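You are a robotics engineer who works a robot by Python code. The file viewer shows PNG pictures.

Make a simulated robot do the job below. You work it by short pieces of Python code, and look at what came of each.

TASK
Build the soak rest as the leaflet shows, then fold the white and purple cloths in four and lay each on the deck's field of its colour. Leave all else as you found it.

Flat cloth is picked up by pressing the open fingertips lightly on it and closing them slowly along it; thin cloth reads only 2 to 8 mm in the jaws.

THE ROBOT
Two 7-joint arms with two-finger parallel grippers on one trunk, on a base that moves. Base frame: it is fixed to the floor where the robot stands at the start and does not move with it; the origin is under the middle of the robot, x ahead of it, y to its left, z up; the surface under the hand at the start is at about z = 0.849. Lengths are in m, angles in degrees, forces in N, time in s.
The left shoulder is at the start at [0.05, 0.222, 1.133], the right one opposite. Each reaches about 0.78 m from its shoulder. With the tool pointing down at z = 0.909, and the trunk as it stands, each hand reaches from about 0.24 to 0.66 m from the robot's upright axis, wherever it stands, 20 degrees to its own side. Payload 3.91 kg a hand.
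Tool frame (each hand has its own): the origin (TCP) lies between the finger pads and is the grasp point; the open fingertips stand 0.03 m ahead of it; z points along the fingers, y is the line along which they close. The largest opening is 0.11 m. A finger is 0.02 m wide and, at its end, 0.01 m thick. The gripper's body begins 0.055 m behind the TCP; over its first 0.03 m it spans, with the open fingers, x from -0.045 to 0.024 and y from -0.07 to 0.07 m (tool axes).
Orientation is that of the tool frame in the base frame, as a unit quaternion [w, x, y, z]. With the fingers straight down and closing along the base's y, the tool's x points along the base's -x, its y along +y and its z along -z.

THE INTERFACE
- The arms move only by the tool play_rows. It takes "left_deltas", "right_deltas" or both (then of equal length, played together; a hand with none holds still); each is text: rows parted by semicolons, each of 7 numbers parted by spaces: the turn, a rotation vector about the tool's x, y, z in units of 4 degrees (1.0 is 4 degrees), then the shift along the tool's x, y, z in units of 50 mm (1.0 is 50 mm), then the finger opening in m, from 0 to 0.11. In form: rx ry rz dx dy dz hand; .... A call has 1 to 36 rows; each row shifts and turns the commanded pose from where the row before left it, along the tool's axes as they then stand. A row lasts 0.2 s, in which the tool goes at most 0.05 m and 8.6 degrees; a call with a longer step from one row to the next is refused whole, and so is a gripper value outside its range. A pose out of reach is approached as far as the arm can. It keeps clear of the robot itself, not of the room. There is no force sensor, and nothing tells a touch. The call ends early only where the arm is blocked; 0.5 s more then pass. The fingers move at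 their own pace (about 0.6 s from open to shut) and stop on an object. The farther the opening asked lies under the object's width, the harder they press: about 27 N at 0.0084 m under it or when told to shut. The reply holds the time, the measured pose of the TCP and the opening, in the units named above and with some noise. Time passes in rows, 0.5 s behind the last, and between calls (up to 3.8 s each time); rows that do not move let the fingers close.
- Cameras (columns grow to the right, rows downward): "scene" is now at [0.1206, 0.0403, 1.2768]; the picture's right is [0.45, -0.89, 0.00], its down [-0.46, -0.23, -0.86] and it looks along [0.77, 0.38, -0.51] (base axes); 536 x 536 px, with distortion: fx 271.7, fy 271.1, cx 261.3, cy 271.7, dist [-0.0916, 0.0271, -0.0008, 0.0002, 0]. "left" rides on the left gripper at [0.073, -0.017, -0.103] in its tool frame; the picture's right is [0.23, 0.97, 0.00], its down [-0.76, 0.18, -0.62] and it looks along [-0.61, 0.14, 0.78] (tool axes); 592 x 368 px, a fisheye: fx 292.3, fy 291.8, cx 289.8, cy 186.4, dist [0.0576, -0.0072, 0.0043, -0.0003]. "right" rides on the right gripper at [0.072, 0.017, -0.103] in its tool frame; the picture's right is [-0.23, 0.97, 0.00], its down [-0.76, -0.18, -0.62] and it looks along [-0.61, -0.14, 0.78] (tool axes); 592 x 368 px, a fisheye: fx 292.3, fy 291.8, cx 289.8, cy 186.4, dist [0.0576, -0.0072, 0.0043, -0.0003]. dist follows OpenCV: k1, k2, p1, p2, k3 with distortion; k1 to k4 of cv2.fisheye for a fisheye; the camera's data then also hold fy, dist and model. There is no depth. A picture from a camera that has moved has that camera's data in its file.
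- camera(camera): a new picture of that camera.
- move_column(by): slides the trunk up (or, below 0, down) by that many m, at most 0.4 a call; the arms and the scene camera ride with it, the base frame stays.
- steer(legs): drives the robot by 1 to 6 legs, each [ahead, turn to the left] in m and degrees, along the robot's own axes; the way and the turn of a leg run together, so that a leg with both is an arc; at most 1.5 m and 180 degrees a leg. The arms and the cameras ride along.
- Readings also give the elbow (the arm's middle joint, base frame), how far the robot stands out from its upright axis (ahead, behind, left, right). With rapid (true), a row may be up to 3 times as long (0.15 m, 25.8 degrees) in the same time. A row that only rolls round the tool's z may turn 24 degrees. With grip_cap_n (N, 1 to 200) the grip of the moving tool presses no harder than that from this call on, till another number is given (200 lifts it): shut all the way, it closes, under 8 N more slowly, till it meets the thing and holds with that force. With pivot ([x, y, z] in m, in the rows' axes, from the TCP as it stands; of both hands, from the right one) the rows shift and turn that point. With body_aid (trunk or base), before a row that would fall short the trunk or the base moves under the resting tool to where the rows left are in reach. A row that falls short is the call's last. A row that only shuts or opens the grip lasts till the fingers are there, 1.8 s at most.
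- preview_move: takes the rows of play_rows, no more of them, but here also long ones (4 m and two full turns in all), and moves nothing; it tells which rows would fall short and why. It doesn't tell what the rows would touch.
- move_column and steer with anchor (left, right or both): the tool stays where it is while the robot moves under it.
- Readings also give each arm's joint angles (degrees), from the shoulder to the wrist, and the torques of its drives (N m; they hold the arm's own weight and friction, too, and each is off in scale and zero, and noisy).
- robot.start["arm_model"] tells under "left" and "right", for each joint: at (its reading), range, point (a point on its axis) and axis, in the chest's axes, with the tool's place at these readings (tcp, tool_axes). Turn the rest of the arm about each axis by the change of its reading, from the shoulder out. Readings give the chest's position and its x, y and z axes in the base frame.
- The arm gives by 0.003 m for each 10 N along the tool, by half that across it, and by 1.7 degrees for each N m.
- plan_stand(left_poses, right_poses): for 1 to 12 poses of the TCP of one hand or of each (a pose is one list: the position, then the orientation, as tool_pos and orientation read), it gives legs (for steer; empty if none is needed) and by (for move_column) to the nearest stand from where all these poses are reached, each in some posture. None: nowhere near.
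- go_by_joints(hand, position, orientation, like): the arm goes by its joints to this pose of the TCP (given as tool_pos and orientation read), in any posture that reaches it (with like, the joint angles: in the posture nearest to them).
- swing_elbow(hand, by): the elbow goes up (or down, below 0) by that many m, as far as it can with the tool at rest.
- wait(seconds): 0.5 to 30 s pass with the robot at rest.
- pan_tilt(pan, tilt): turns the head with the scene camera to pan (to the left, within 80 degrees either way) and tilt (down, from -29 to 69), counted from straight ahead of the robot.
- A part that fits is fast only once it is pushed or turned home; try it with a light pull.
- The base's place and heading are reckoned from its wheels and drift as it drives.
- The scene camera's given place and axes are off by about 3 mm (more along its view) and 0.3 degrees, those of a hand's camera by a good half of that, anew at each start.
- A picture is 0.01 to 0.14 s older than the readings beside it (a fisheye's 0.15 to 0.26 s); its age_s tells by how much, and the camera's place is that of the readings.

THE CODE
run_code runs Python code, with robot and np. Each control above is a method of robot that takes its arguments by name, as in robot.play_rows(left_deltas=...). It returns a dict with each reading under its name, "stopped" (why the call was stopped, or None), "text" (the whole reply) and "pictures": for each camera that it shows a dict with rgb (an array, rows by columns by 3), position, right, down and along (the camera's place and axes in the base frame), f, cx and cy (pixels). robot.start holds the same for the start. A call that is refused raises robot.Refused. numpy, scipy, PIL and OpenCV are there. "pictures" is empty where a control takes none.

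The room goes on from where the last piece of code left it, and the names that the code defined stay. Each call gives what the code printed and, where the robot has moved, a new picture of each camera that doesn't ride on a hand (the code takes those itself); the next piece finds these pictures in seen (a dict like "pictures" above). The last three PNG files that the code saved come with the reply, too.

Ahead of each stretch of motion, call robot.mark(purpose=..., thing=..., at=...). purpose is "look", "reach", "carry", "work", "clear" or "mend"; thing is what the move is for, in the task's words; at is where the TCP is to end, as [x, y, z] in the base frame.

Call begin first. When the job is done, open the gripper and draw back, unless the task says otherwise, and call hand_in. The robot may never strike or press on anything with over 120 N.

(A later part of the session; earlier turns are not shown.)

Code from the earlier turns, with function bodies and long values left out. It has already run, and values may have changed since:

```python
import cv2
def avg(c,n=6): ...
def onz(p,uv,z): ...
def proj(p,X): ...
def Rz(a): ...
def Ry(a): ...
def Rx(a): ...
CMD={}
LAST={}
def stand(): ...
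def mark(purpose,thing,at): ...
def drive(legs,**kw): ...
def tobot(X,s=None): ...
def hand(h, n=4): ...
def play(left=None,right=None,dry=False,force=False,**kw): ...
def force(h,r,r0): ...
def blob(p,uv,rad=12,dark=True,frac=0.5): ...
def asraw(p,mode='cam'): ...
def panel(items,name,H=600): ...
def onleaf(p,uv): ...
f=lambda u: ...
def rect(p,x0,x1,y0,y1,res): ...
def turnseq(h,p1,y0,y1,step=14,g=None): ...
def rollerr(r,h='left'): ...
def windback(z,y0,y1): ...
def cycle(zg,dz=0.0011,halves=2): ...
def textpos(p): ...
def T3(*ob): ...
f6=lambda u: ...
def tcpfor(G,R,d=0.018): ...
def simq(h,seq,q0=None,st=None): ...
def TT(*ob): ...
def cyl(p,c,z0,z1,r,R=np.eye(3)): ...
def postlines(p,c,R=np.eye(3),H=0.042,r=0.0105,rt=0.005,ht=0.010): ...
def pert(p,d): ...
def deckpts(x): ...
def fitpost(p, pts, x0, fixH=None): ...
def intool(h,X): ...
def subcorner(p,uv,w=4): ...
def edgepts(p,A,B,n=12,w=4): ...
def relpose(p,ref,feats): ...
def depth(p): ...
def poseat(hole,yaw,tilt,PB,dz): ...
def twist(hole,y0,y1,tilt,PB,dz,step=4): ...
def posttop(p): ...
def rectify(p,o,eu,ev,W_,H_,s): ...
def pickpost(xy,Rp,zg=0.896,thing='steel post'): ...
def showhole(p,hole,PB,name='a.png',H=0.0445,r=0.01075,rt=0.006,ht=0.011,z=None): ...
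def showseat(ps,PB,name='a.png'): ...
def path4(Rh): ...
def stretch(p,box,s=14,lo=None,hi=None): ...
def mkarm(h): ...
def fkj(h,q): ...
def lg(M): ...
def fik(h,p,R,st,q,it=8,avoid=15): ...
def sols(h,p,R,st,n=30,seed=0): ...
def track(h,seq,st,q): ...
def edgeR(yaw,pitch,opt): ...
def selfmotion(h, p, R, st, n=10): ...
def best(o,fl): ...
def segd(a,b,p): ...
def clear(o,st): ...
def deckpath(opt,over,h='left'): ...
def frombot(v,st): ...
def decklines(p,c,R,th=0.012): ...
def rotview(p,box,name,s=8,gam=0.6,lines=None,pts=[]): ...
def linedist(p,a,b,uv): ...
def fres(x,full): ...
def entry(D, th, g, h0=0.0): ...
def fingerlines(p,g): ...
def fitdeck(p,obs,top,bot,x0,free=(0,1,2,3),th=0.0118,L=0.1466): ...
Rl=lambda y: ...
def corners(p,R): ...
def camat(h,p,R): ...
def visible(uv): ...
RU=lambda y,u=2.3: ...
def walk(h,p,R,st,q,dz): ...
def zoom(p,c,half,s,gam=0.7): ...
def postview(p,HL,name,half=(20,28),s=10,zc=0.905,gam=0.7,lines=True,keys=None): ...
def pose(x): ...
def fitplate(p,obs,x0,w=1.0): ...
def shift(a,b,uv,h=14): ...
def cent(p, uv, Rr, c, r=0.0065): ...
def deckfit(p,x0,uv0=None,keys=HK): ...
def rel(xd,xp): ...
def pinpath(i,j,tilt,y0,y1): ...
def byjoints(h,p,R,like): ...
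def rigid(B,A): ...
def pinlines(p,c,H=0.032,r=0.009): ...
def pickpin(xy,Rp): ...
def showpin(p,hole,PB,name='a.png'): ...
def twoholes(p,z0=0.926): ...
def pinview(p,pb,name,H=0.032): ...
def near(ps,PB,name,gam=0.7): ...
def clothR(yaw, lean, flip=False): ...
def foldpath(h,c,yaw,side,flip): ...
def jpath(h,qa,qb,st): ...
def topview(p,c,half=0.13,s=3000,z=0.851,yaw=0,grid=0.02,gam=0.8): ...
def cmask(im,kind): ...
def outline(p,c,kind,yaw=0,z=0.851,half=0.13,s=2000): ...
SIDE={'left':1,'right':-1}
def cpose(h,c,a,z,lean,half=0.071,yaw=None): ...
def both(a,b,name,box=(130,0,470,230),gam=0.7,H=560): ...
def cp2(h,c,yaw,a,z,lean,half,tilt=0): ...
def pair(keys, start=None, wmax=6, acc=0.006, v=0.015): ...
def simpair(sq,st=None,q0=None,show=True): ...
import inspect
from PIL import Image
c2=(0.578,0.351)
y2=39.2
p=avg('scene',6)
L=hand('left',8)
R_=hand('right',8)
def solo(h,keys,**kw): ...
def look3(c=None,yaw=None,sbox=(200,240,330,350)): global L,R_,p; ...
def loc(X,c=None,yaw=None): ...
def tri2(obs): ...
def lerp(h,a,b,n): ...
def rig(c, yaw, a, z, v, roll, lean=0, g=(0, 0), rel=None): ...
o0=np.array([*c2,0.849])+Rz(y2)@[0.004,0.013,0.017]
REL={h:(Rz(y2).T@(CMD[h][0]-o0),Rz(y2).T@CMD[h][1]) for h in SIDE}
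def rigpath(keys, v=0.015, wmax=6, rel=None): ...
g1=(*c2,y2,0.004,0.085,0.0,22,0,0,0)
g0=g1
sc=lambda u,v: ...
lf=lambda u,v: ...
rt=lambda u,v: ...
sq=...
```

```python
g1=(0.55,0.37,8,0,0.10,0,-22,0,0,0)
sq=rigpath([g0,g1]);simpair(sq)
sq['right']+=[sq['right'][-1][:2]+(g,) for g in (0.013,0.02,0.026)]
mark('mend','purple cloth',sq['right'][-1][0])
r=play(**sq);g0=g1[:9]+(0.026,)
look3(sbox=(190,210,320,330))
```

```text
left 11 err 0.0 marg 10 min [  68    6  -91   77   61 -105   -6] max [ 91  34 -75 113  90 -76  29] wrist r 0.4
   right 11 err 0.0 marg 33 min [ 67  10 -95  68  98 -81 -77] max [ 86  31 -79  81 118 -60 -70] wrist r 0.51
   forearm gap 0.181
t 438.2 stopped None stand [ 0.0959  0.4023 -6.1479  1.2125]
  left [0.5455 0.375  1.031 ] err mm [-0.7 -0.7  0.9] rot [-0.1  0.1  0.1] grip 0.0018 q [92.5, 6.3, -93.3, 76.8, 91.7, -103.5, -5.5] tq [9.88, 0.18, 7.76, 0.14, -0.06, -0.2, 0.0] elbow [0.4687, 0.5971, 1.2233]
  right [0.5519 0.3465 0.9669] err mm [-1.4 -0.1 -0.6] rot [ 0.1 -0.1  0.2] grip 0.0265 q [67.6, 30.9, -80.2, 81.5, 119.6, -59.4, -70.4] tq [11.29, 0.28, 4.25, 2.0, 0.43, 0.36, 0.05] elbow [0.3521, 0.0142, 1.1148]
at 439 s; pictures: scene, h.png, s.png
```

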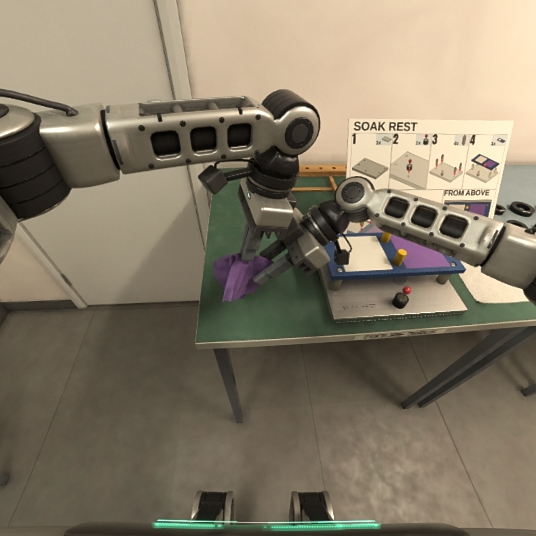

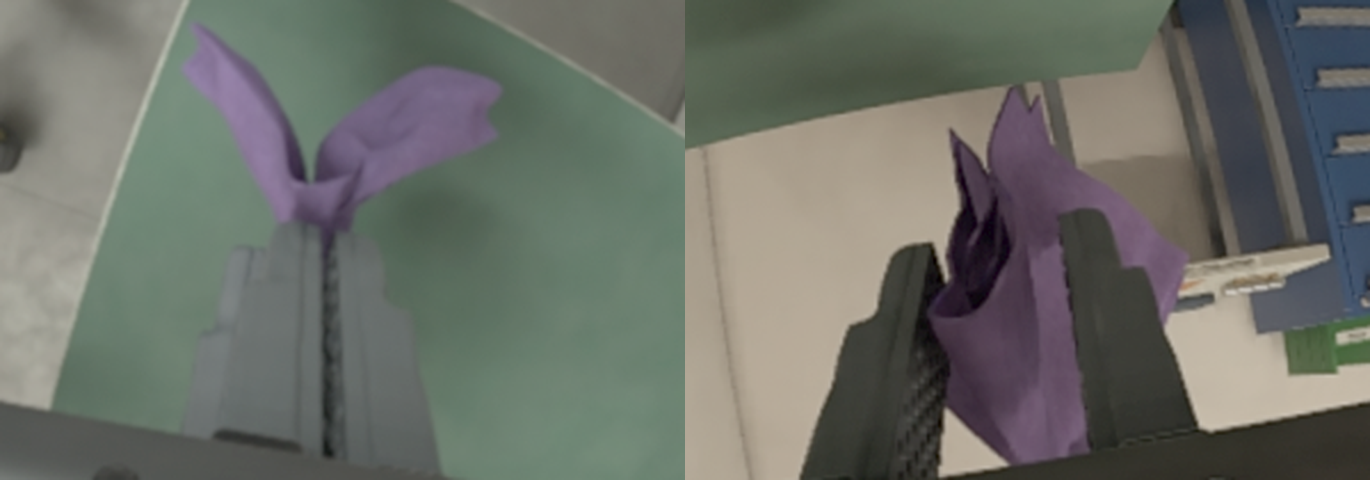

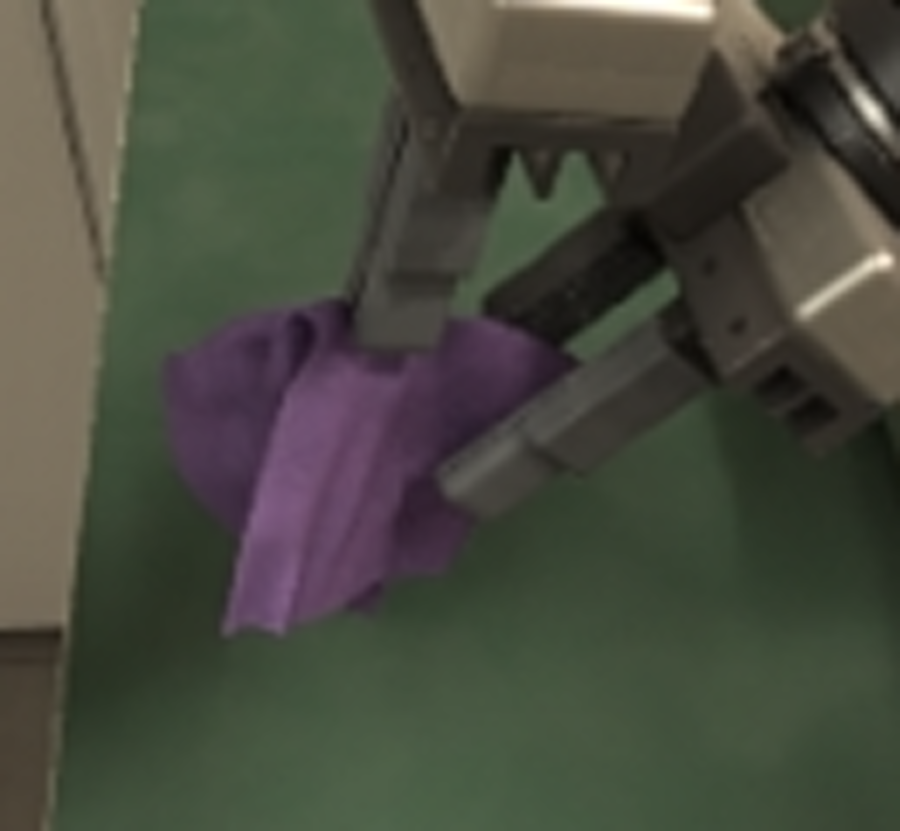

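```python
L=hand('left',10);R_=hand('right',10);p=avg('scene',10)
panel([(R_,(240,45,340,175),0.4),(p,(205,240,285,310),0.6)],'h.png',H=780)
c3=(0.55,0.37)
sc=lambda u,v:(p,190+u/6.923-.5,210+v/6.923-.5)
for nm,ob in dict(nf1=[sc(225,635),lf(193,22)],nf2=[sc(283,635),lf(183,65)],ff=[sc(165,362),lf(498,135)],ntop=[sc(445,572),rt(1015,87)],nlow=[sc(375,613),rt(1038,96)],apex=[sc(578,360),rt(930,315)]).items():
    X,e=tri2(ob);print(nm,loc(X,c3,8),e)
for h in SIDE: print(h,loc(CMD[h][0]+0.03*CMD[h][1][:,2],c3,8))
for z in (0.05,0.06,0.07,0.08): print(loc(onz(R_,rt(950,128)[1:],0.849+z),c3,8),np.round((proj(p,onz(R_,rt(950,128)[1:],0.849+z))-(190,210))*6.923))
```

```text
nf1 [-0.0486  0.0663  0.1022] [array([-0.6,  0. ]), array([-0.5,  1.4])]
nf2 [-0.0495  0.053   0.0987] [array([-1. ,  0.1]), array([-0.7,  2.5])]
ff [0.0451 0.0617 0.1053] [array([ 3.1, -0.3]), array([ 3. , -8.3])]
ntop [-0.0095  0.0012  0.058 ] [array([0. , 0.1]), array([-0.2,  0.2])]
nlow [-0.0142  0.0228  0.052 ] [array([-0., -0.]), array([ 0., -0.])]
apex [ 0.0098 -0.0416  0.1131] [array([0.1, 0.6]), array([-1.8,  2.5])]
left [-0.003   0.0145  0.1522]
right [-0.  -0.   0.1]
[0.0125 0.036  0.05  ] [309. 551.]
[0.0088 0.0118 0.06  ] [391. 523.]
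[ 0.005  -0.0123  0.07  ] [476. 495.]
[ 0.0012 -0.0365  0.08  ] [562. 467.]
at 439 s; pictures: h.png
```

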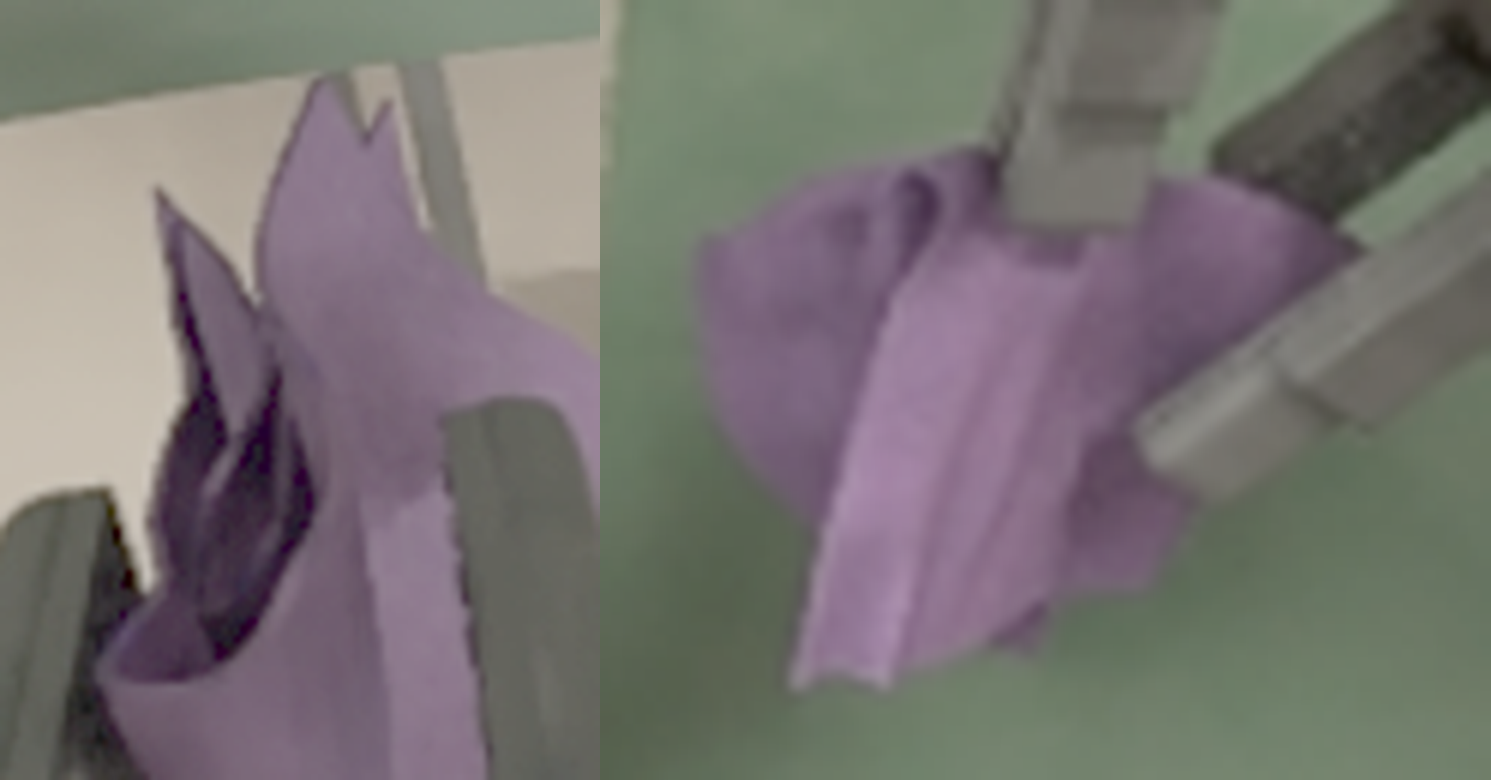

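```python
r=play(right=[CMD['right']+(g,) for g in (0.04,0.055)]);g0=g1[:9]+(0.055,)
L=hand('left',10);R_=hand('right',10);p=avg('scene',10)
panel([(R_,(230,35,360,185),0.4),(p,(205,240,285,310),0.6)],'h.png',H=750)
panel([(L,(200,10,400,160),0.5)],'s.png',H=600)
```

```text
t 439.4 stopped None stand [ 0.0959  0.4023 -6.1479  1.2125]
  right [0.5519 0.3464 0.9669] err mm [-1.4 -0.2 -0.6] rot [-0.1 -0.   0.2] grip 0.0556 q [67.6, 30.9, -80.3, 81.5, 119.6, -59.4, -70.4] tq [10.93, 0.04, 4.57, 1.81, 0.53, 0.28, 0.07] elbow [0.3521, 0.0142, 1.1148]
at 439 s; pictures: scene, h.png, s.png
```

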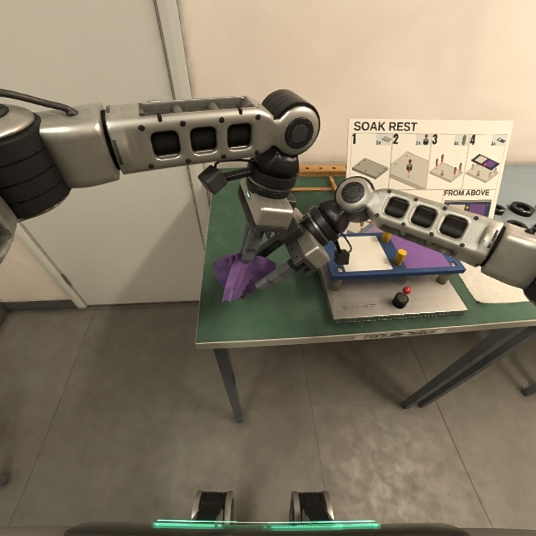

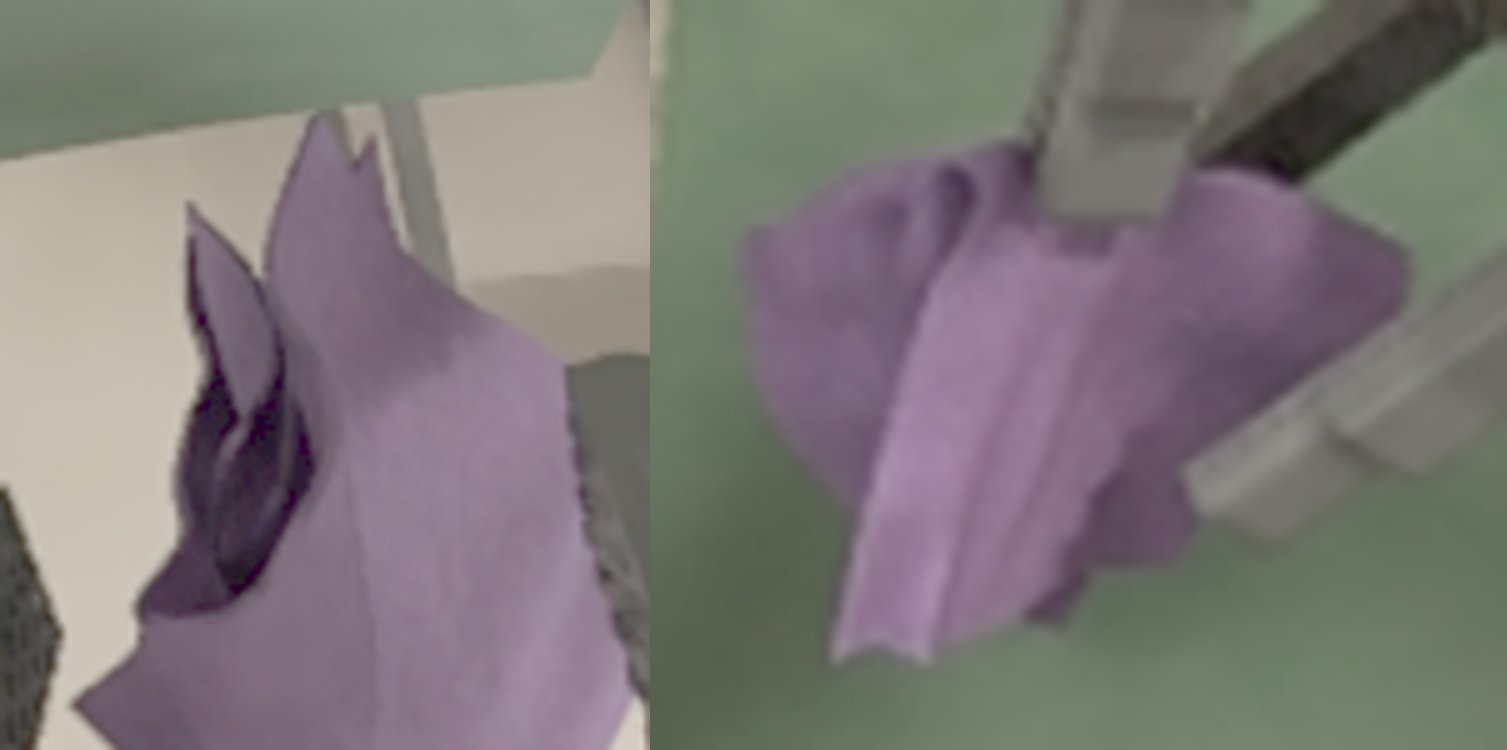

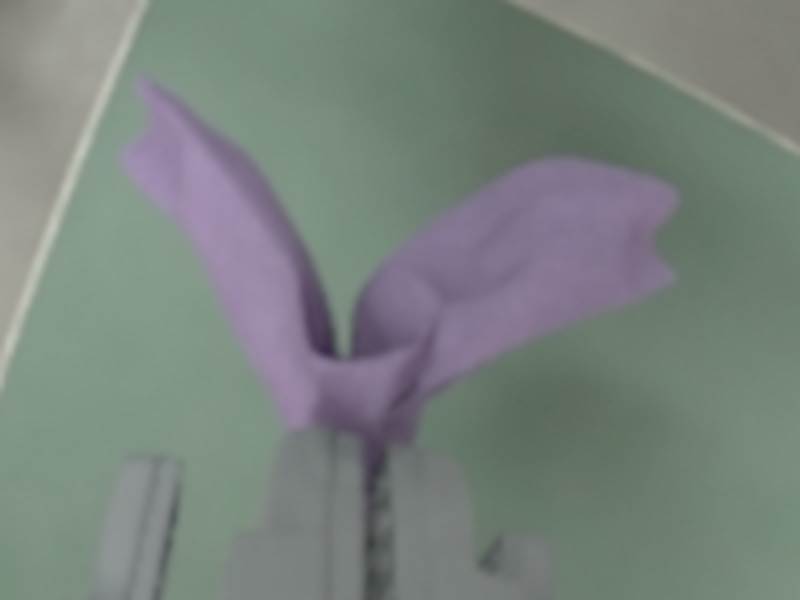

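```python
kR=(*c3,8,0,0.10,0,0.0,52,0.055);kR1=(*c3,8,0.0,0.104,0,0.007,52,0.03)
sR=lerp('right',kR,kR1,2);sR+=[sR[-1][:2]+(g,) for g in (0.015,0)]
mark('reach','purple cloth',sR[-1][0])
r=play(right=sR)
o0=CMD['right'][0]+0.03*CMD['right'][1][:,2];M0=Rz(8)@Rx(45)
REL={h:(M0.T@(CMD[h][0]-o0),M0.T@CMD[h][1]) for h in SIDE}
g0=(*c3,8,0,0.104,-0.007,-45,0,0,0)
print([np.round(rig(g0[:2],*g0[2:8])[h][0]-CMD[h][0],4) for h in SIDE],{h:np.round(REL[h][0]+0.03*REL[h][1][:,2],4) for h in SIDE})
L=hand('left',6);R_=hand('right',6);p=avg('scene',6)
panel([(R_,(230,35,360,185),0.4),(p,(205,240,285,310),0.6)],'h.png',H=600)
```

```text
t 445.3 stopped None stand [ 0.0959  0.4023 -6.1479  1.2125]
  right [0.5544 0.3395 0.9713] err mm [ 0.1 -0.2 -0.2] rot [ 0.  -0.1  0.2] grip 0.0077 q [67.8, 31.8, -79.6, 81.6, 119.9, -60.4, -70.7] tq [10.96, 0.15, 4.3, 1.82, 0.49, 0.29, 0.06] elbow [0.35, 0.0136, 1.1158]
[array([0., 0., 0.]), array([0., 0., 0.])] {'left': array([-0.003 ,  0.0493,  0.0189]), 'right': array([-0., -0., -0.])}
at 445 s; pictures: scene, h.png
```

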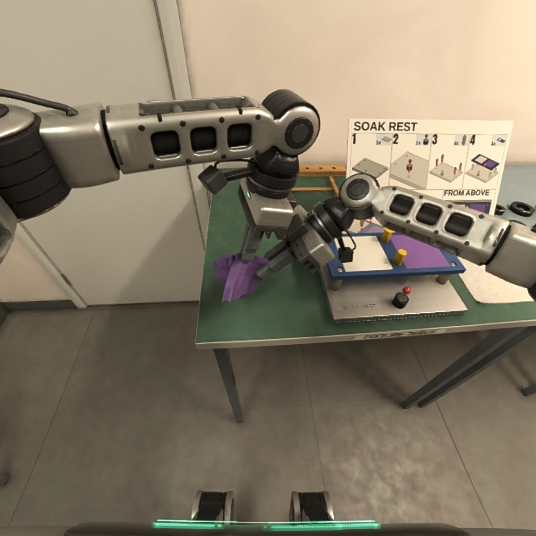

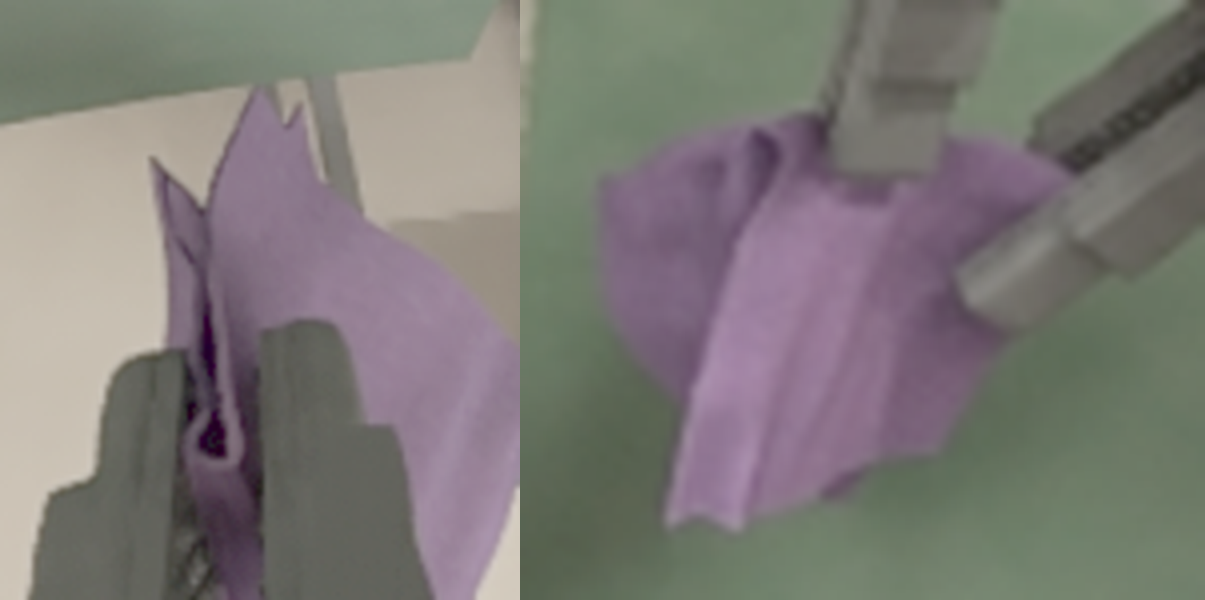

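```python
DK=np.array([0.59,0.064]);DY=-3.3;ZD=0.078
def laykeys(DK,DY,v,ut=-0.016,lean=50):
    return [(*DK,DY,0.0,ZD+0.11,v,0,25,0,0),(*DK,DY,0.022,ZD+0.075,v,0,lean-3,0,0),(*DK,DY,0.008,ZD+0.042,v,0,lean,0,0),(*DK,DY,ut,ZD+0.012,v,0,lean,0,0)]
st0=stand()
gc=(0.53,0.355,-6,0,0.19,-0.02,0,15,0,0)
sqc=rigpath([g0,gc]);qc=simpair(sqc)
def movedkey(k,sa,sb):
    X=frombot(tobot(np.array([k[0],k[1],0]),sa),sb);return (X[0],X[1],k[2]+sb[2]-sa[2])+tuple(k[3:])
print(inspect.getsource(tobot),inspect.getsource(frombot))
for st in ((0.05,-0.06,-4),(0.04,-0.12,-4),(0.05,-0.17,-4),(0.05,-0.17,10)):
    st=(*st,st0[3]);print(st)
    sq=rigpath([movedkey(gc,st0,st)]+laykeys(DK,DY,-0.087));simpair(sq,st,qc)
```

```text
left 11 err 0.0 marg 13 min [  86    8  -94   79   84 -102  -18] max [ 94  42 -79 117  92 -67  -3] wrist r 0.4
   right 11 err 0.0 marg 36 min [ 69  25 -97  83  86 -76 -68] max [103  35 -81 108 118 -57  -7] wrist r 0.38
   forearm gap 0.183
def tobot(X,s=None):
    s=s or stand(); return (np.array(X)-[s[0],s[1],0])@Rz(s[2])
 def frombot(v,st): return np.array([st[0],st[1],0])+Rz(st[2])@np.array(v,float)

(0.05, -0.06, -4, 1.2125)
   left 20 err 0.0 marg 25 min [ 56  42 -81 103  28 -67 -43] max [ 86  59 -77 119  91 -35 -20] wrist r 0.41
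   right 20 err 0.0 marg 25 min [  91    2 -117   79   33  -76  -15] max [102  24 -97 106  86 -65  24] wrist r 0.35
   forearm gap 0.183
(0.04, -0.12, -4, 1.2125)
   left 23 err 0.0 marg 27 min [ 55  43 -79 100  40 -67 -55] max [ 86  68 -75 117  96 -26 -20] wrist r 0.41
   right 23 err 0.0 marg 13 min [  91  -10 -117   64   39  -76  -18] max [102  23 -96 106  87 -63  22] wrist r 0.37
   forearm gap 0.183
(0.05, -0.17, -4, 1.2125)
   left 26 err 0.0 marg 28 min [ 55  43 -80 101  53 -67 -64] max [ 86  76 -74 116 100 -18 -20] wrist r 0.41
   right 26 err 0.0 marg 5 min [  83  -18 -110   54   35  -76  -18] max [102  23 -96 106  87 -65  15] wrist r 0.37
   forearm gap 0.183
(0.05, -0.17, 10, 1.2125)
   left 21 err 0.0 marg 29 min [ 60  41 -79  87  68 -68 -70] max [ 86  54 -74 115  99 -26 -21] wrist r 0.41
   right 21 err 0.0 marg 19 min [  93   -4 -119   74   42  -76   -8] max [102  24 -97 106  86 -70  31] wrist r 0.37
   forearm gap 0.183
at 445 s; pictures: none, as the robot has not moved
```

```python
Mi=np.diag([1,-1,1.]);RELm={('left' if h=='right' else 'right'):(Mi@REL[h][0],Mi@REL[h][1]@np.diag([1,-1,1.])) for h in SIDE}
print(np.round(RELm['left'][1],2),np.linalg.det(RELm['left'][1]))
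qm={'left':qc['right'],'right':qc['left']}
for st in ((0.05,-0.17,15),(0.05,-0.17,25),(0.05,-0.17,35),(0.07,-0.15,25),(0.1,-0.12,25)):
    st=(*st,st0[3]);print('white field',st)
    k=movedkey(gc,st0,st);sq=rigpath([k]+laykeys(DK,DY,0.087),rel=RELm);simpair(sq,st,qm)
cw=(0.56,-0.23);csw=(0.545,-0.235)
for st in ((0.05,-0.17,-6),(0.05,-0.17,-12),(0.07,-0.15,-8),(0.07,-0.15,-14)):
    st=(*st,st0[3]);print('white fold',st)
    ks=[(*cw,-6,0,0.1,0,0.0735,0,0),(*cw,-6,0,0.002,0,0.0735,0,0),(*cw,-6,0.02,0.085,0,0.0735,0,0),(*csw,39,0.07,0.085,0,0.0735,0,0),(*csw,39,-0.032,0.008,40,0.0735,0,0),(*csw,39,-0.05,0.06,30,0.078,5,0),(*csw,-6,0,0.08,8,0.06,20,0),(*csw,-51,0,0.02,0,0.03,15,0),(*csw,-51,0,0.05,0,0.025,28,0)]
    simpair(pair(ks),st,{'left':qc['left'],'right':qc['right']})
```

```text
[[-0.    1.   -0.  ]
 [ 0.99  0.   -0.12]
 [-0.12 -0.   -0.99]] 0.9999999999999998
white field (0.05, -0.17, 15, 1.2125)
   left 28 err 0.0 marg 39 min [ 75  18 -96  76  46 -76 -70] max [102  52 -93 103  93 -30  -6] wrist r 0.39
   right 28 err 0.0 marg 22 min [  80   -1 -105   69   23  -67  -23] max [ 90  48 -78 117  88 -58  23] wrist r 0.4
   forearm gap 0.183
white field (0.05, -0.17, 25, 1.2125)
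   left 25 err 0.0 marg 39 min [ 76  18 -96  62  55 -76 -78] max [102  36 -91 102  95 -29  -6] wrist r 0.39
   right 25 err 0.0 marg 26 min [  79   12 -103   83   20  -69  -23] max [ 89  48 -78 118  88 -65  26] wrist r 0.4
   forearm gap 0.183
white field (0.05, -0.17, 35, 1.2125)
   left 24 err 0.0 marg 23 min [ 77   0 -96  41  67 -76 -89] max [102  20 -89 102  97 -28  -7] wrist r 0.39
   right 24 err 0.0 marg 26 min [  77   25 -101   94   17  -75  -23] max [ 88  49 -78 118  88 -66  29] wrist r 0.4
   forearm gap 0.183
white field (0.07, -0.15, 25, 1.2125)
   left 23 err 0.0 marg 39 min [ 76  18 -96  71  47 -76 -71] max [102  38 -92 102  93 -32  -7] wrist r 0.39
   right 23 err 0.0 marg 26 min [  78   14 -104   91   18  -73  -23] max [ 89  48 -78 118  88 -67  28] wrist r 0.37
   forearm gap 0.183
white field (0.1, -0.12, 25, 1.2125)
   left 21 err 0.0 marg 39 min [ 75  18 -97  83  37 -76 -61] max [102  39 -93 103  90 -37  -7] wrist r 0.39
   right 21 err 0.0 marg 26 min [  78   18 -105  103   15  -80  -22] max [ 89  48 -78 118  87 -67  31] wrist r 0.33
   forearm gap 0.183
white fold (0.05, -0.17, -6, 1.2125)
   left 55 err 0.0 marg 16 min [  77   -5 -115   34   56  -99 -106] max [ 87  33 -92 112 112 -56  56] wrist r 0.32
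   right 55 err 0.6686 marg 1 min [  67  -22 -107    3   90 -114 -171] max [ 92  19 -85  75 107 -70 -34] wrist r 0.52
   forearm gap 0.022
white fold (0.05, -0.17, -12, 1.2125)
   left 55 err 0.0 marg 14 min [  77    2 -114   50   55 -101  -99] max [ 89  41 -93 117 114 -55  60] wrist r 0.32
   right 55 err 0.637 marg 1 min [  73  -22 -106    3   91 -114 -171] max [ 91   9 -84  67 110 -71 -39] wrist r 0.52
   forearm gap 0.065
white fold (0.07, -0.15, -8, 1.2125)
   left 55 err 0.0 marg 14 min [  77   -7 -115   47   57 -101  -98] max [ 88  33 -93 114 113 -56  60] wrist r 0.31
   right 55 err 0.0 marg 17 min [  74   -6 -113   31   56  -82 -100] max [  93   45 -100  107   97  -29   39] wrist r 0.41
   forearm gap 0.143
white fold (0.07, -0.15, -14, 1.2125)
   left 55 err 0.0 marg 13 min [  77   -1 -115   59   57 -102  -93] max [ 91  41 -92 119 115 -54  65] wrist r 0.31
   right 55 err 0.629 marg 1 min [  73  -22 -106    3   90 -114 -171] max [ 91  12 -85  72 107 -71 -38] wrist r 0.51
   forearm gap 0.062
at 445 s; pictures: none, as the robot has not moved
```

```python
for st in ((0.08,-0.15,-3),(0.08,-0.15,-7),(0.08,-0.12,-7),(0.08,-0.12,-11),(0.085,-0.17,-2)):
    st=(*st,st0[3]);print(st)
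    sq=rigpath([movedkey(gc,st0,st)]+laykeys(DK,DY,-0.087));simpair(sq,st,qc)
    ks=[(*cw,-6,0,0.1,0,0.0735,0,0),(*cw,-6,0,0.002,0,0.0735,0,0),(*cw,-6,0.02,0.085,0,0.0735,0,0),(*csw,39,0.06,0.08,5,0.0735,0,0),(*csw,39,-0.032,0.008,40,0.0735,0,0),(*csw,39,-0.05,0.06,30,0.078,5,0),(*csw,-6,0,0.08,8,0.06,20,0),(*csw,-51,0,0.02,0,0.03,15,0),(*csw,-51,0,0.05,0,0.025,28,0)]
    simpair(pair(ks),st,qc)
```

```text
(0.08, -0.15, -3, 1.2125)
   left 23 err 0.0 marg 21 min [ 53  43 -80 108  38 -67 -56] max [ 86  76 -75 123  97 -21 -20] wrist r 0.41
   right 23 err 0.0 marg 10 min [  88  -13 -114   70   37  -76  -10] max [102  23 -96 107  86 -68  25] wrist r 0.34
   forearm gap 0.183
   left 54 err 0.0 marg 10 min [  77  -13 -115   41   56 -101 -100] max [ 86  27 -91 112 110 -58  58] wrist r 0.3
   right 54 err 0.0 marg 30 min [  72   15 -111   63   49  -77  -84] max [  93   54 -101  114   94  -30   43] wrist r 0.4
   forearm gap 0.147
(0.08, -0.15, -7, 1.2125)
   left 25 err 0.0 marg 18 min [ 52  43 -82 112  29 -67 -55] max [ 86  82 -75 126  98 -19 -19] wrist r 0.41
   right 25 err 0.0 marg 7 min [  84  -16 -111   65   34  -76  -13] max [102  23 -96 107  86 -68  19] wrist r 0.34
   forearm gap 0.183
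   left 54 err 0.0 marg 14 min [  77   -9 -115   50   58 -101  -96] max [ 89  32 -93 115 113 -56  61] wrist r 0.3
   right 54 err 0.0 marg 31 min [  73    8 -112   55   53  -78  -88] max [  92   48 -100  110   95  -30   41] wrist r 0.4
   forearm gap 0.147
(0.08, -0.12, -7, 1.2125)
   left 24 err 0.0 marg 17 min [ 52  43 -81 113  24 -67 -49] max [ 86  77 -75 127  95 -25 -17] wrist r 0.41
   right 24 err 0.0 marg 11 min [  89  -12 -115   72   36  -76  -12] max [102  23 -96 107  86 -66  24] wrist r 0.33
   forearm gap 0.183
   left 54 err 0.0 marg 9 min [  77  -14 -115   42   58 -102  -97] max [ 86  27 -91 110 110 -58  59] wrist r 0.31
   right 54 err 0.0 marg 33 min [  72   12 -111   58   59  -78  -90] max [  92   52 -100  111   96  -28   36] wrist r 0.41
   forearm gap 0.147
(0.08, -0.12, -11, 1.2125)
   left 26 err 0.0 marg 14 min [ 53  43 -84 116  15 -67 -48] max [ 86  84 -75 130  95 -24  -7] wrist r 0.41
   right 26 err 0.0 marg 8 min [  84  -15 -111   67   33  -76  -15] max [102  23 -96 107  87 -66  18] wrist r 0.33
   forearm gap 0.183
   left 54 err 0.0 marg 13 min [  77  -10 -115   51   58 -102  -93] max [ 89  32 -93 114 113 -56  63] wrist r 0.31
   right 54 err 0.0 marg 28 min [  73    5 -111   50   63  -78  -94] max [  92   46 -100  107   98  -28   33] wrist r 0.41
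   forearm gap 0.145
(0.085, -0.17, -2, 1.2125)
   left 24 err 0.0 marg 22 min [ 53  43 -81 108  44 -67 -60] max [ 86  78 -74 122  99 -19 -20] wrist r 0.41
   right 24 err 0.0 marg 8 min [  86  -15 -113   68   36  -77   -9] max [102  23 -96 107  86 -69  23] wrist r 0.34
   forearm gap 0.183
   left 54 err 0.0 marg 13 min [  77  -10 -116   46   56 -101 -100] max [ 88  29 -93 115 112 -56  59] wrist r 0.29
   right 54 err 0.0 marg 29 min [  72   15 -110   64   43  -77  -81] max [  93   53 -101  115   93  -32   48] wrist r 0.39
   forearm gap 0.147
at 445 s; pictures: none, as the robot has not moved
```

```python
mark('carry','purple cloth',(0.58,-0.02,0.97))
r=play(**rigpath([g0,gc]));g0=gc;sA=stand()
L=hand('left');R_=hand('right');p=avg('scene',4)
panel([(L,(150,0,450,200),0.6),(R_,(200,20,400,200),0.6),(p,(210,200,320,300),0.6)],'h.png',H=450)
r=drive([[0,-86]]);g0=movedkey(g0,sA,stand());sA=stand()
```

```text
t 448.0 stopped None stand [ 0.0958  0.4023 -6.1479  1.2126]
  left [0.5188 0.4004 1.0818] err mm [-1.3  0.3 -0. ] rot [ 0.1 -0.1 -0. ] grip 0.0018 q [85.1, 41.4, -78.3, 117.0, 84.3, -67.4, -17.8] tq [8.46, -0.65, 8.17, -0.06, -0.22, 0.34, 0.0] elbow [0.4224, 0.775, 1.1964]
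  right [0.5195 0.331  1.0666] err mm [-0.4 -1.3 -1.2] rot [ 0.2  0.  -0.1] grip 0.0077 q [102.0, 25.1, -96.3, 108.5, 85.8, -76.7, -6.3] tq [9.44, -0.64, 4.4, -1.44, -0.12, 0.16, 0.02] elbow [0.3809, 0.0361, 1.2711]
t 452.6 stopped None stand [  0.0961   0.4023 -91.4039   1.2126]
  left [ 0.13   -0.0201  1.0821] err mm [0. 0. 0.] rot [0. 0. 0.] grip 0.0018 q [85.1, 41.3, -78.3, 116.8, 84.3, -67.5, -17.7] tq [7.97, 0.18, 8.57, 0.47, -0.14, 0.35, -0.05] elbow [0.4941, 0.1042, 1.1943]
  right [ 0.0602 -0.0266  1.0671] err mm [0. 0. 0.] rot [0. 0. 0.] grip 0.0071 q [101.9, 25.2, -96.2, 108.4, 85.8, -76.6, -6.4] tq [9.99, -0.61, 4.16, -1.42, -0.18, -0.06, 0.07] elbow [-0.2416, 0.089, 1.2658]
at 453 s; pictures: scene, h.png
```

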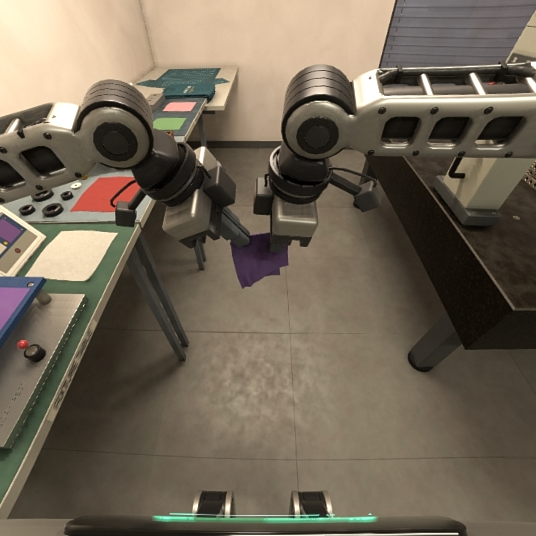

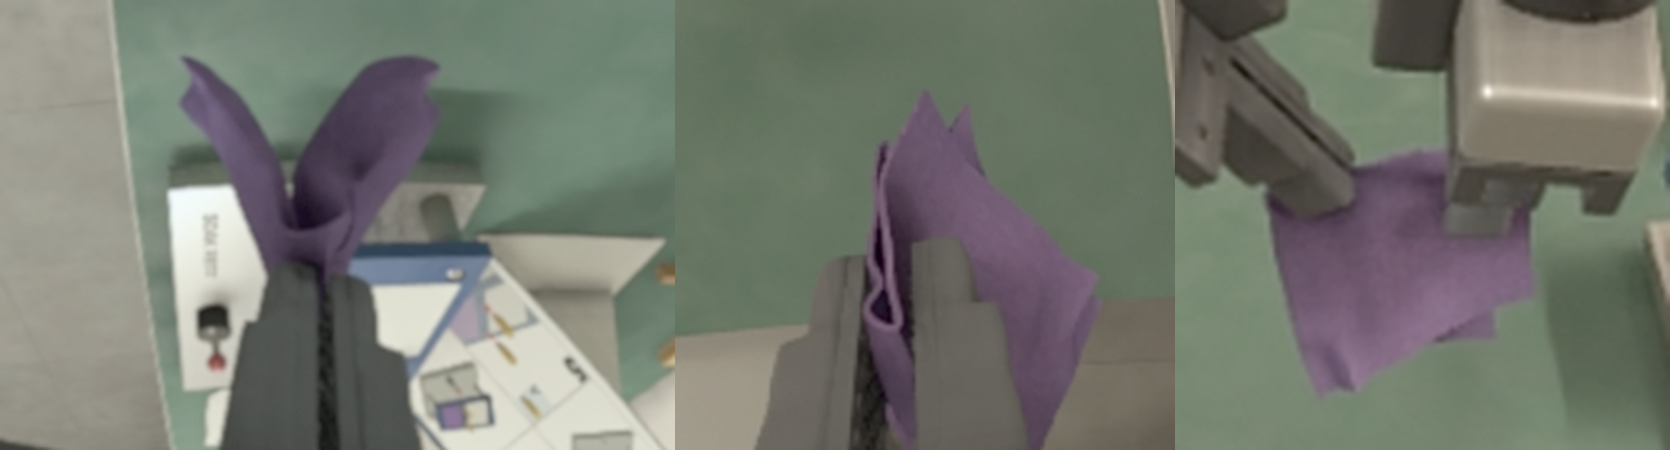

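```python
p=seen['scene']
print('leg foot',np.round(onz(p,(418,365),0),2))
for z in (0.75,0.85,0.92): print(z,[np.round(onz(p,uv,z)[:2],2).tolist() for uv in ((490,315),(405,160),(465,228),(435,180))])
print(LAST['text'][-900:])
Image.fromarray(cv2.resize(p['rgb'][0:400,330:536],None,fx=2.5,fy=2.5,interpolation=cv2.INTER_CUBIC)).save('s.png')
```

```text
leg foot [-0.73 -0.24  0.  ]
0.75 [[-0.52, -0.07], [-0.63, -0.95], [-0.65, -0.43], [-0.69, -0.76]]
0.85 [[-0.41, -0.01], [-0.51, -0.74], [-0.52, -0.31], [-0.56, -0.58]]
0.92 [[-0.34, 0.03], [-0.42, -0.59], [-0.43, -0.22], [-0.46, -0.46]]
time_s: 452.6
left_tool_pos: [0.13, -0.0201, 1.0821]
left_orientation: [0.124, 0.96, -0.043, -0.248]
left_grip_width: 0.0018
left_joint angles: [85.1, 41.3, -78.3, 116.8, 84.3, -67.5, -17.7]
left_joint torques: [7.97, 0.18, 8.57, 0.47, -0.14, 0.35, -0.05]
left_elbow: [0.4941, 0.1042, 1.1943]
right_tool_pos: [0.0602, -0.0266, 1.0671]
right_orientation: [0.06, 0.004, 0.989, -0.131]
right_grip_width: 0.0071
right_joint angles: [101.9, 25.2, -96.2, 108.4, 85.8, -76.6, -6.4]
right_joint torques: [9.99, -0.61, 4.16, -1.42, -0.18, -0.06, 0.07]
right_elbow: [-0.2416, 0.089, 1.2658]
trunk travel left (down, up): [-0.454, 0.028]
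robot x, y, heading: [0.0928, 0.3994, -91.7]
stands out: [0.47, 0.293, 0.468, 0.387]
chest position: [0.0961, 0.4023, 1.2126]
chest axes: [[-0.0245, -0.9997, 0.0], [0.9997, -0.0245, -0.0002], [0.0002, 0.0, 1.0]]
head pan, tilt: [0.1, 48.0]
at 453 s; pictures: s.png
```

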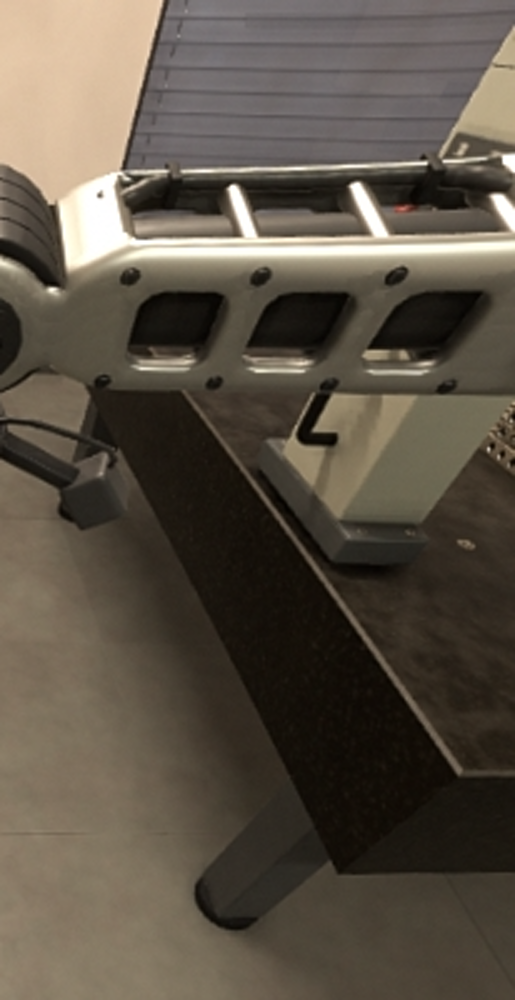

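```python
r=drive([[0.54,-1.0],[0,98.5]]);g0=movedkey(g0,sA,stand());sA=stand()
print([np.round(rig(g0[:2],*g0[2:8])[h][0]-CMD[h][0],4) for h in SIDE],g0)
p=avg('scene',6);Image.fromarray(cv2.resize(p['rgb'],None,fx=2,fy=2,interpolation=cv2.INTER_CUBIC)).save('s.png')
```

```text
t 460.1 stopped None stand [ 0.0843 -0.1236  7.5734  1.2129]
  left [ 0.4966 -0.0255  1.0818] err mm [0. 0. 0.] rot [0. 0. 0.] grip 0.0018 q [85.0, 41.2, -78.3, 116.7, 84.3, -67.5, -18.0] tq [8.46, -0.45, 8.45, 0.58, -0.28, 0.35, 0.05] elbow [0.312, 0.3157, 1.1936]
  right [ 0.5126 -0.0893  1.0659] err mm [0. 0. 0.] rot [0. 0. 0.] grip 0.0077 q [101.9, 25.1, -96.2, 108.3, 85.7, -76.6, -6.5] tq [9.87, 0.4, 4.33, -1.05, -0.12, 0.23, 0.03] elbow [0.4455, -0.4069, 1.2669]
[array([0.0004, 0.0004, 0.    ]), array([ 0.0003, -0.0017,  0.0019])] (np.float64(0.5173279028672093), np.float64(-0.06655821410205577), np.float64(7.721293645201385), 0, 0.19, -0.02, 0, 15, 0, 0)
at 462 s; pictures: scene, s.png
```

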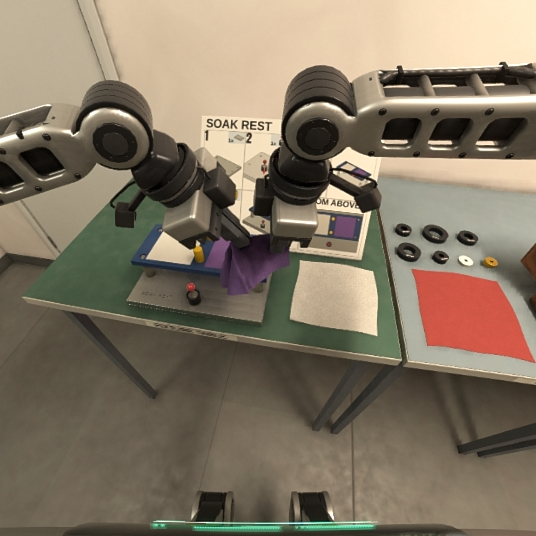

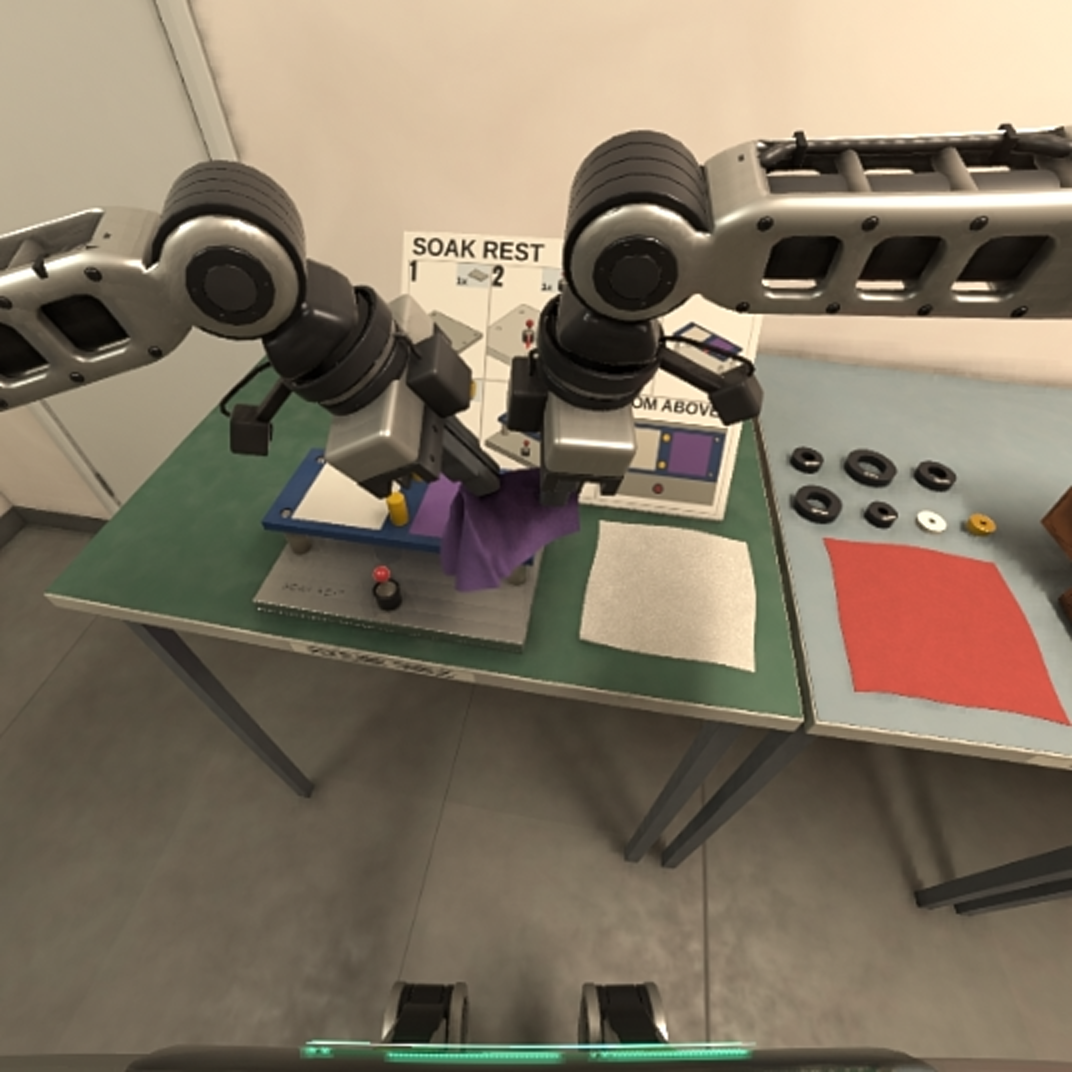

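```python
for h in SIDE: CMD[h]=rig(g0[:2],*g0[2:8])[h][:2]
L=hand('left',6);R_=hand('right',6)
def deckview(qs,DK,DY,name='t.png',half=0.17,s=1900):
    ims=[]
    for q in qs:
        im=topview(q,DK,half,s,0.927,DY,0,0.7).copy();P=lambda u,v:(int(round((half-v)*s)),int(round((half-u)*s)))
        cv2.rectangle(im,P(.063,.1465),P(-.063,-.1465),(255,255,0),1)
        for sg in (1,-1): cv2.rectangle(im,P(.052,sg*.0145),P(-.052,sg*.1155),(255,0,0),1)
        for u in (.035,-.035): cv2.circle(im,P(u,0),int(0.008*s),(0,255,255),1)
        ims.append(im[int((half-0.11)*s):int((half+0.11)*s)])
    Image.fromarray(np.vstack(ims)).save(name)
deckview([p,L,R_],DK,DY)
```

```text
at 462 s; pictures: t.png
```

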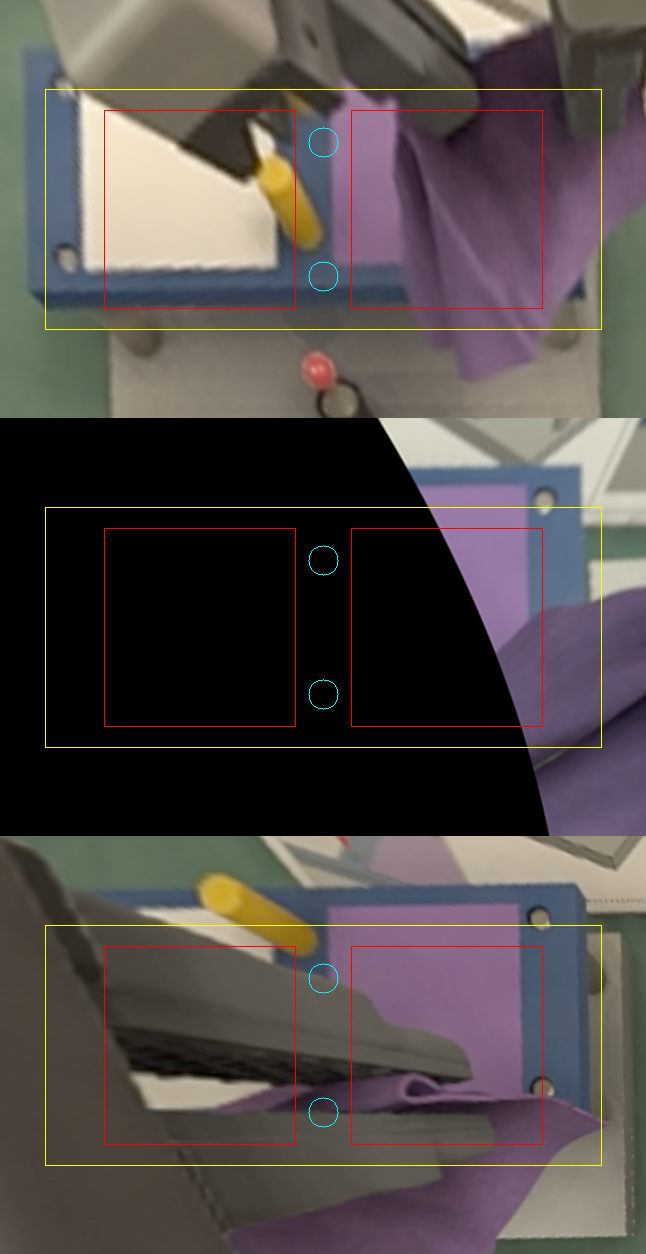

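```python
DK=np.array([0.6118,0.0735]);DY=-2.4
deckview([p,L,R_],DK,DY)
ks=[g0,(*DK,DY,-0.02,ZD+0.112,-0.09,0,32,0,0),(*DK,DY,0.012,ZD+0.08,-0.087,0,50,0,0)]
sq=rigpath(ks+[(*DK,DY,0.0,ZD+0.042,-0.087,0,52,0,0),(*DK,DY,-0.016,ZD+0.012,-0.087,0,52,0,0)]);simpair(sq);play(**sq,dry=True)
# clearances of the hands at the last pose, in deck axes
def corners(pos,R): 
    return np.array([pos+R@[x,y,z] for x in (-0.045,0.024) for y in (-0.053,0.053) for z in (-0.055,-0.1)]+[pos+R@[0.073,y,-0.103] for y in (-0.035,0.035)])
for h in SIDE: print(h,np.round([(Rz(DY).T@(X-[*DK,0.927])) for X in corners(*sq[h][-1][:2])],3))
```

```text
left 17 err 0.0 marg 29 min [ 56  42 -78 105  44 -67 -53] max [ 85  55 -75 115  90 -27 -21] wrist r 0.41
   right 17 err 0.0 marg 23 min [  92    0 -119   92   35  -77   -6] max [103  24 -96 106  86 -74  33] wrist r 0.35
   forearm gap 0.183
17 rows; every row is in reach
left [[-0.141 -0.036  0.039]
 [-0.172 -0.014  0.063]
 [-0.076 -0.036  0.122]
 [-0.107 -0.014  0.146]
 [-0.115  0.024  0.018]
 [-0.146  0.046  0.042]
 [-0.05   0.024  0.102]
 [-0.081  0.046  0.126]
 [-0.118  0.091  0.044]
 [-0.075  0.091  0.099]]
right [[-0.054 -0.053  0.109]
 [-0.089 -0.058  0.137]
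 [-0.119 -0.053  0.026]
 [-0.155 -0.058  0.053]
 [-0.048 -0.121  0.104]
 [-0.083 -0.127  0.131]
 [-0.113 -0.121  0.02 ]
 [-0.148 -0.127  0.048]
 [-0.091 -0.176  0.115]
 [-0.135 -0.176  0.06 ]]
at 462 s; pictures: scene, t.png
```

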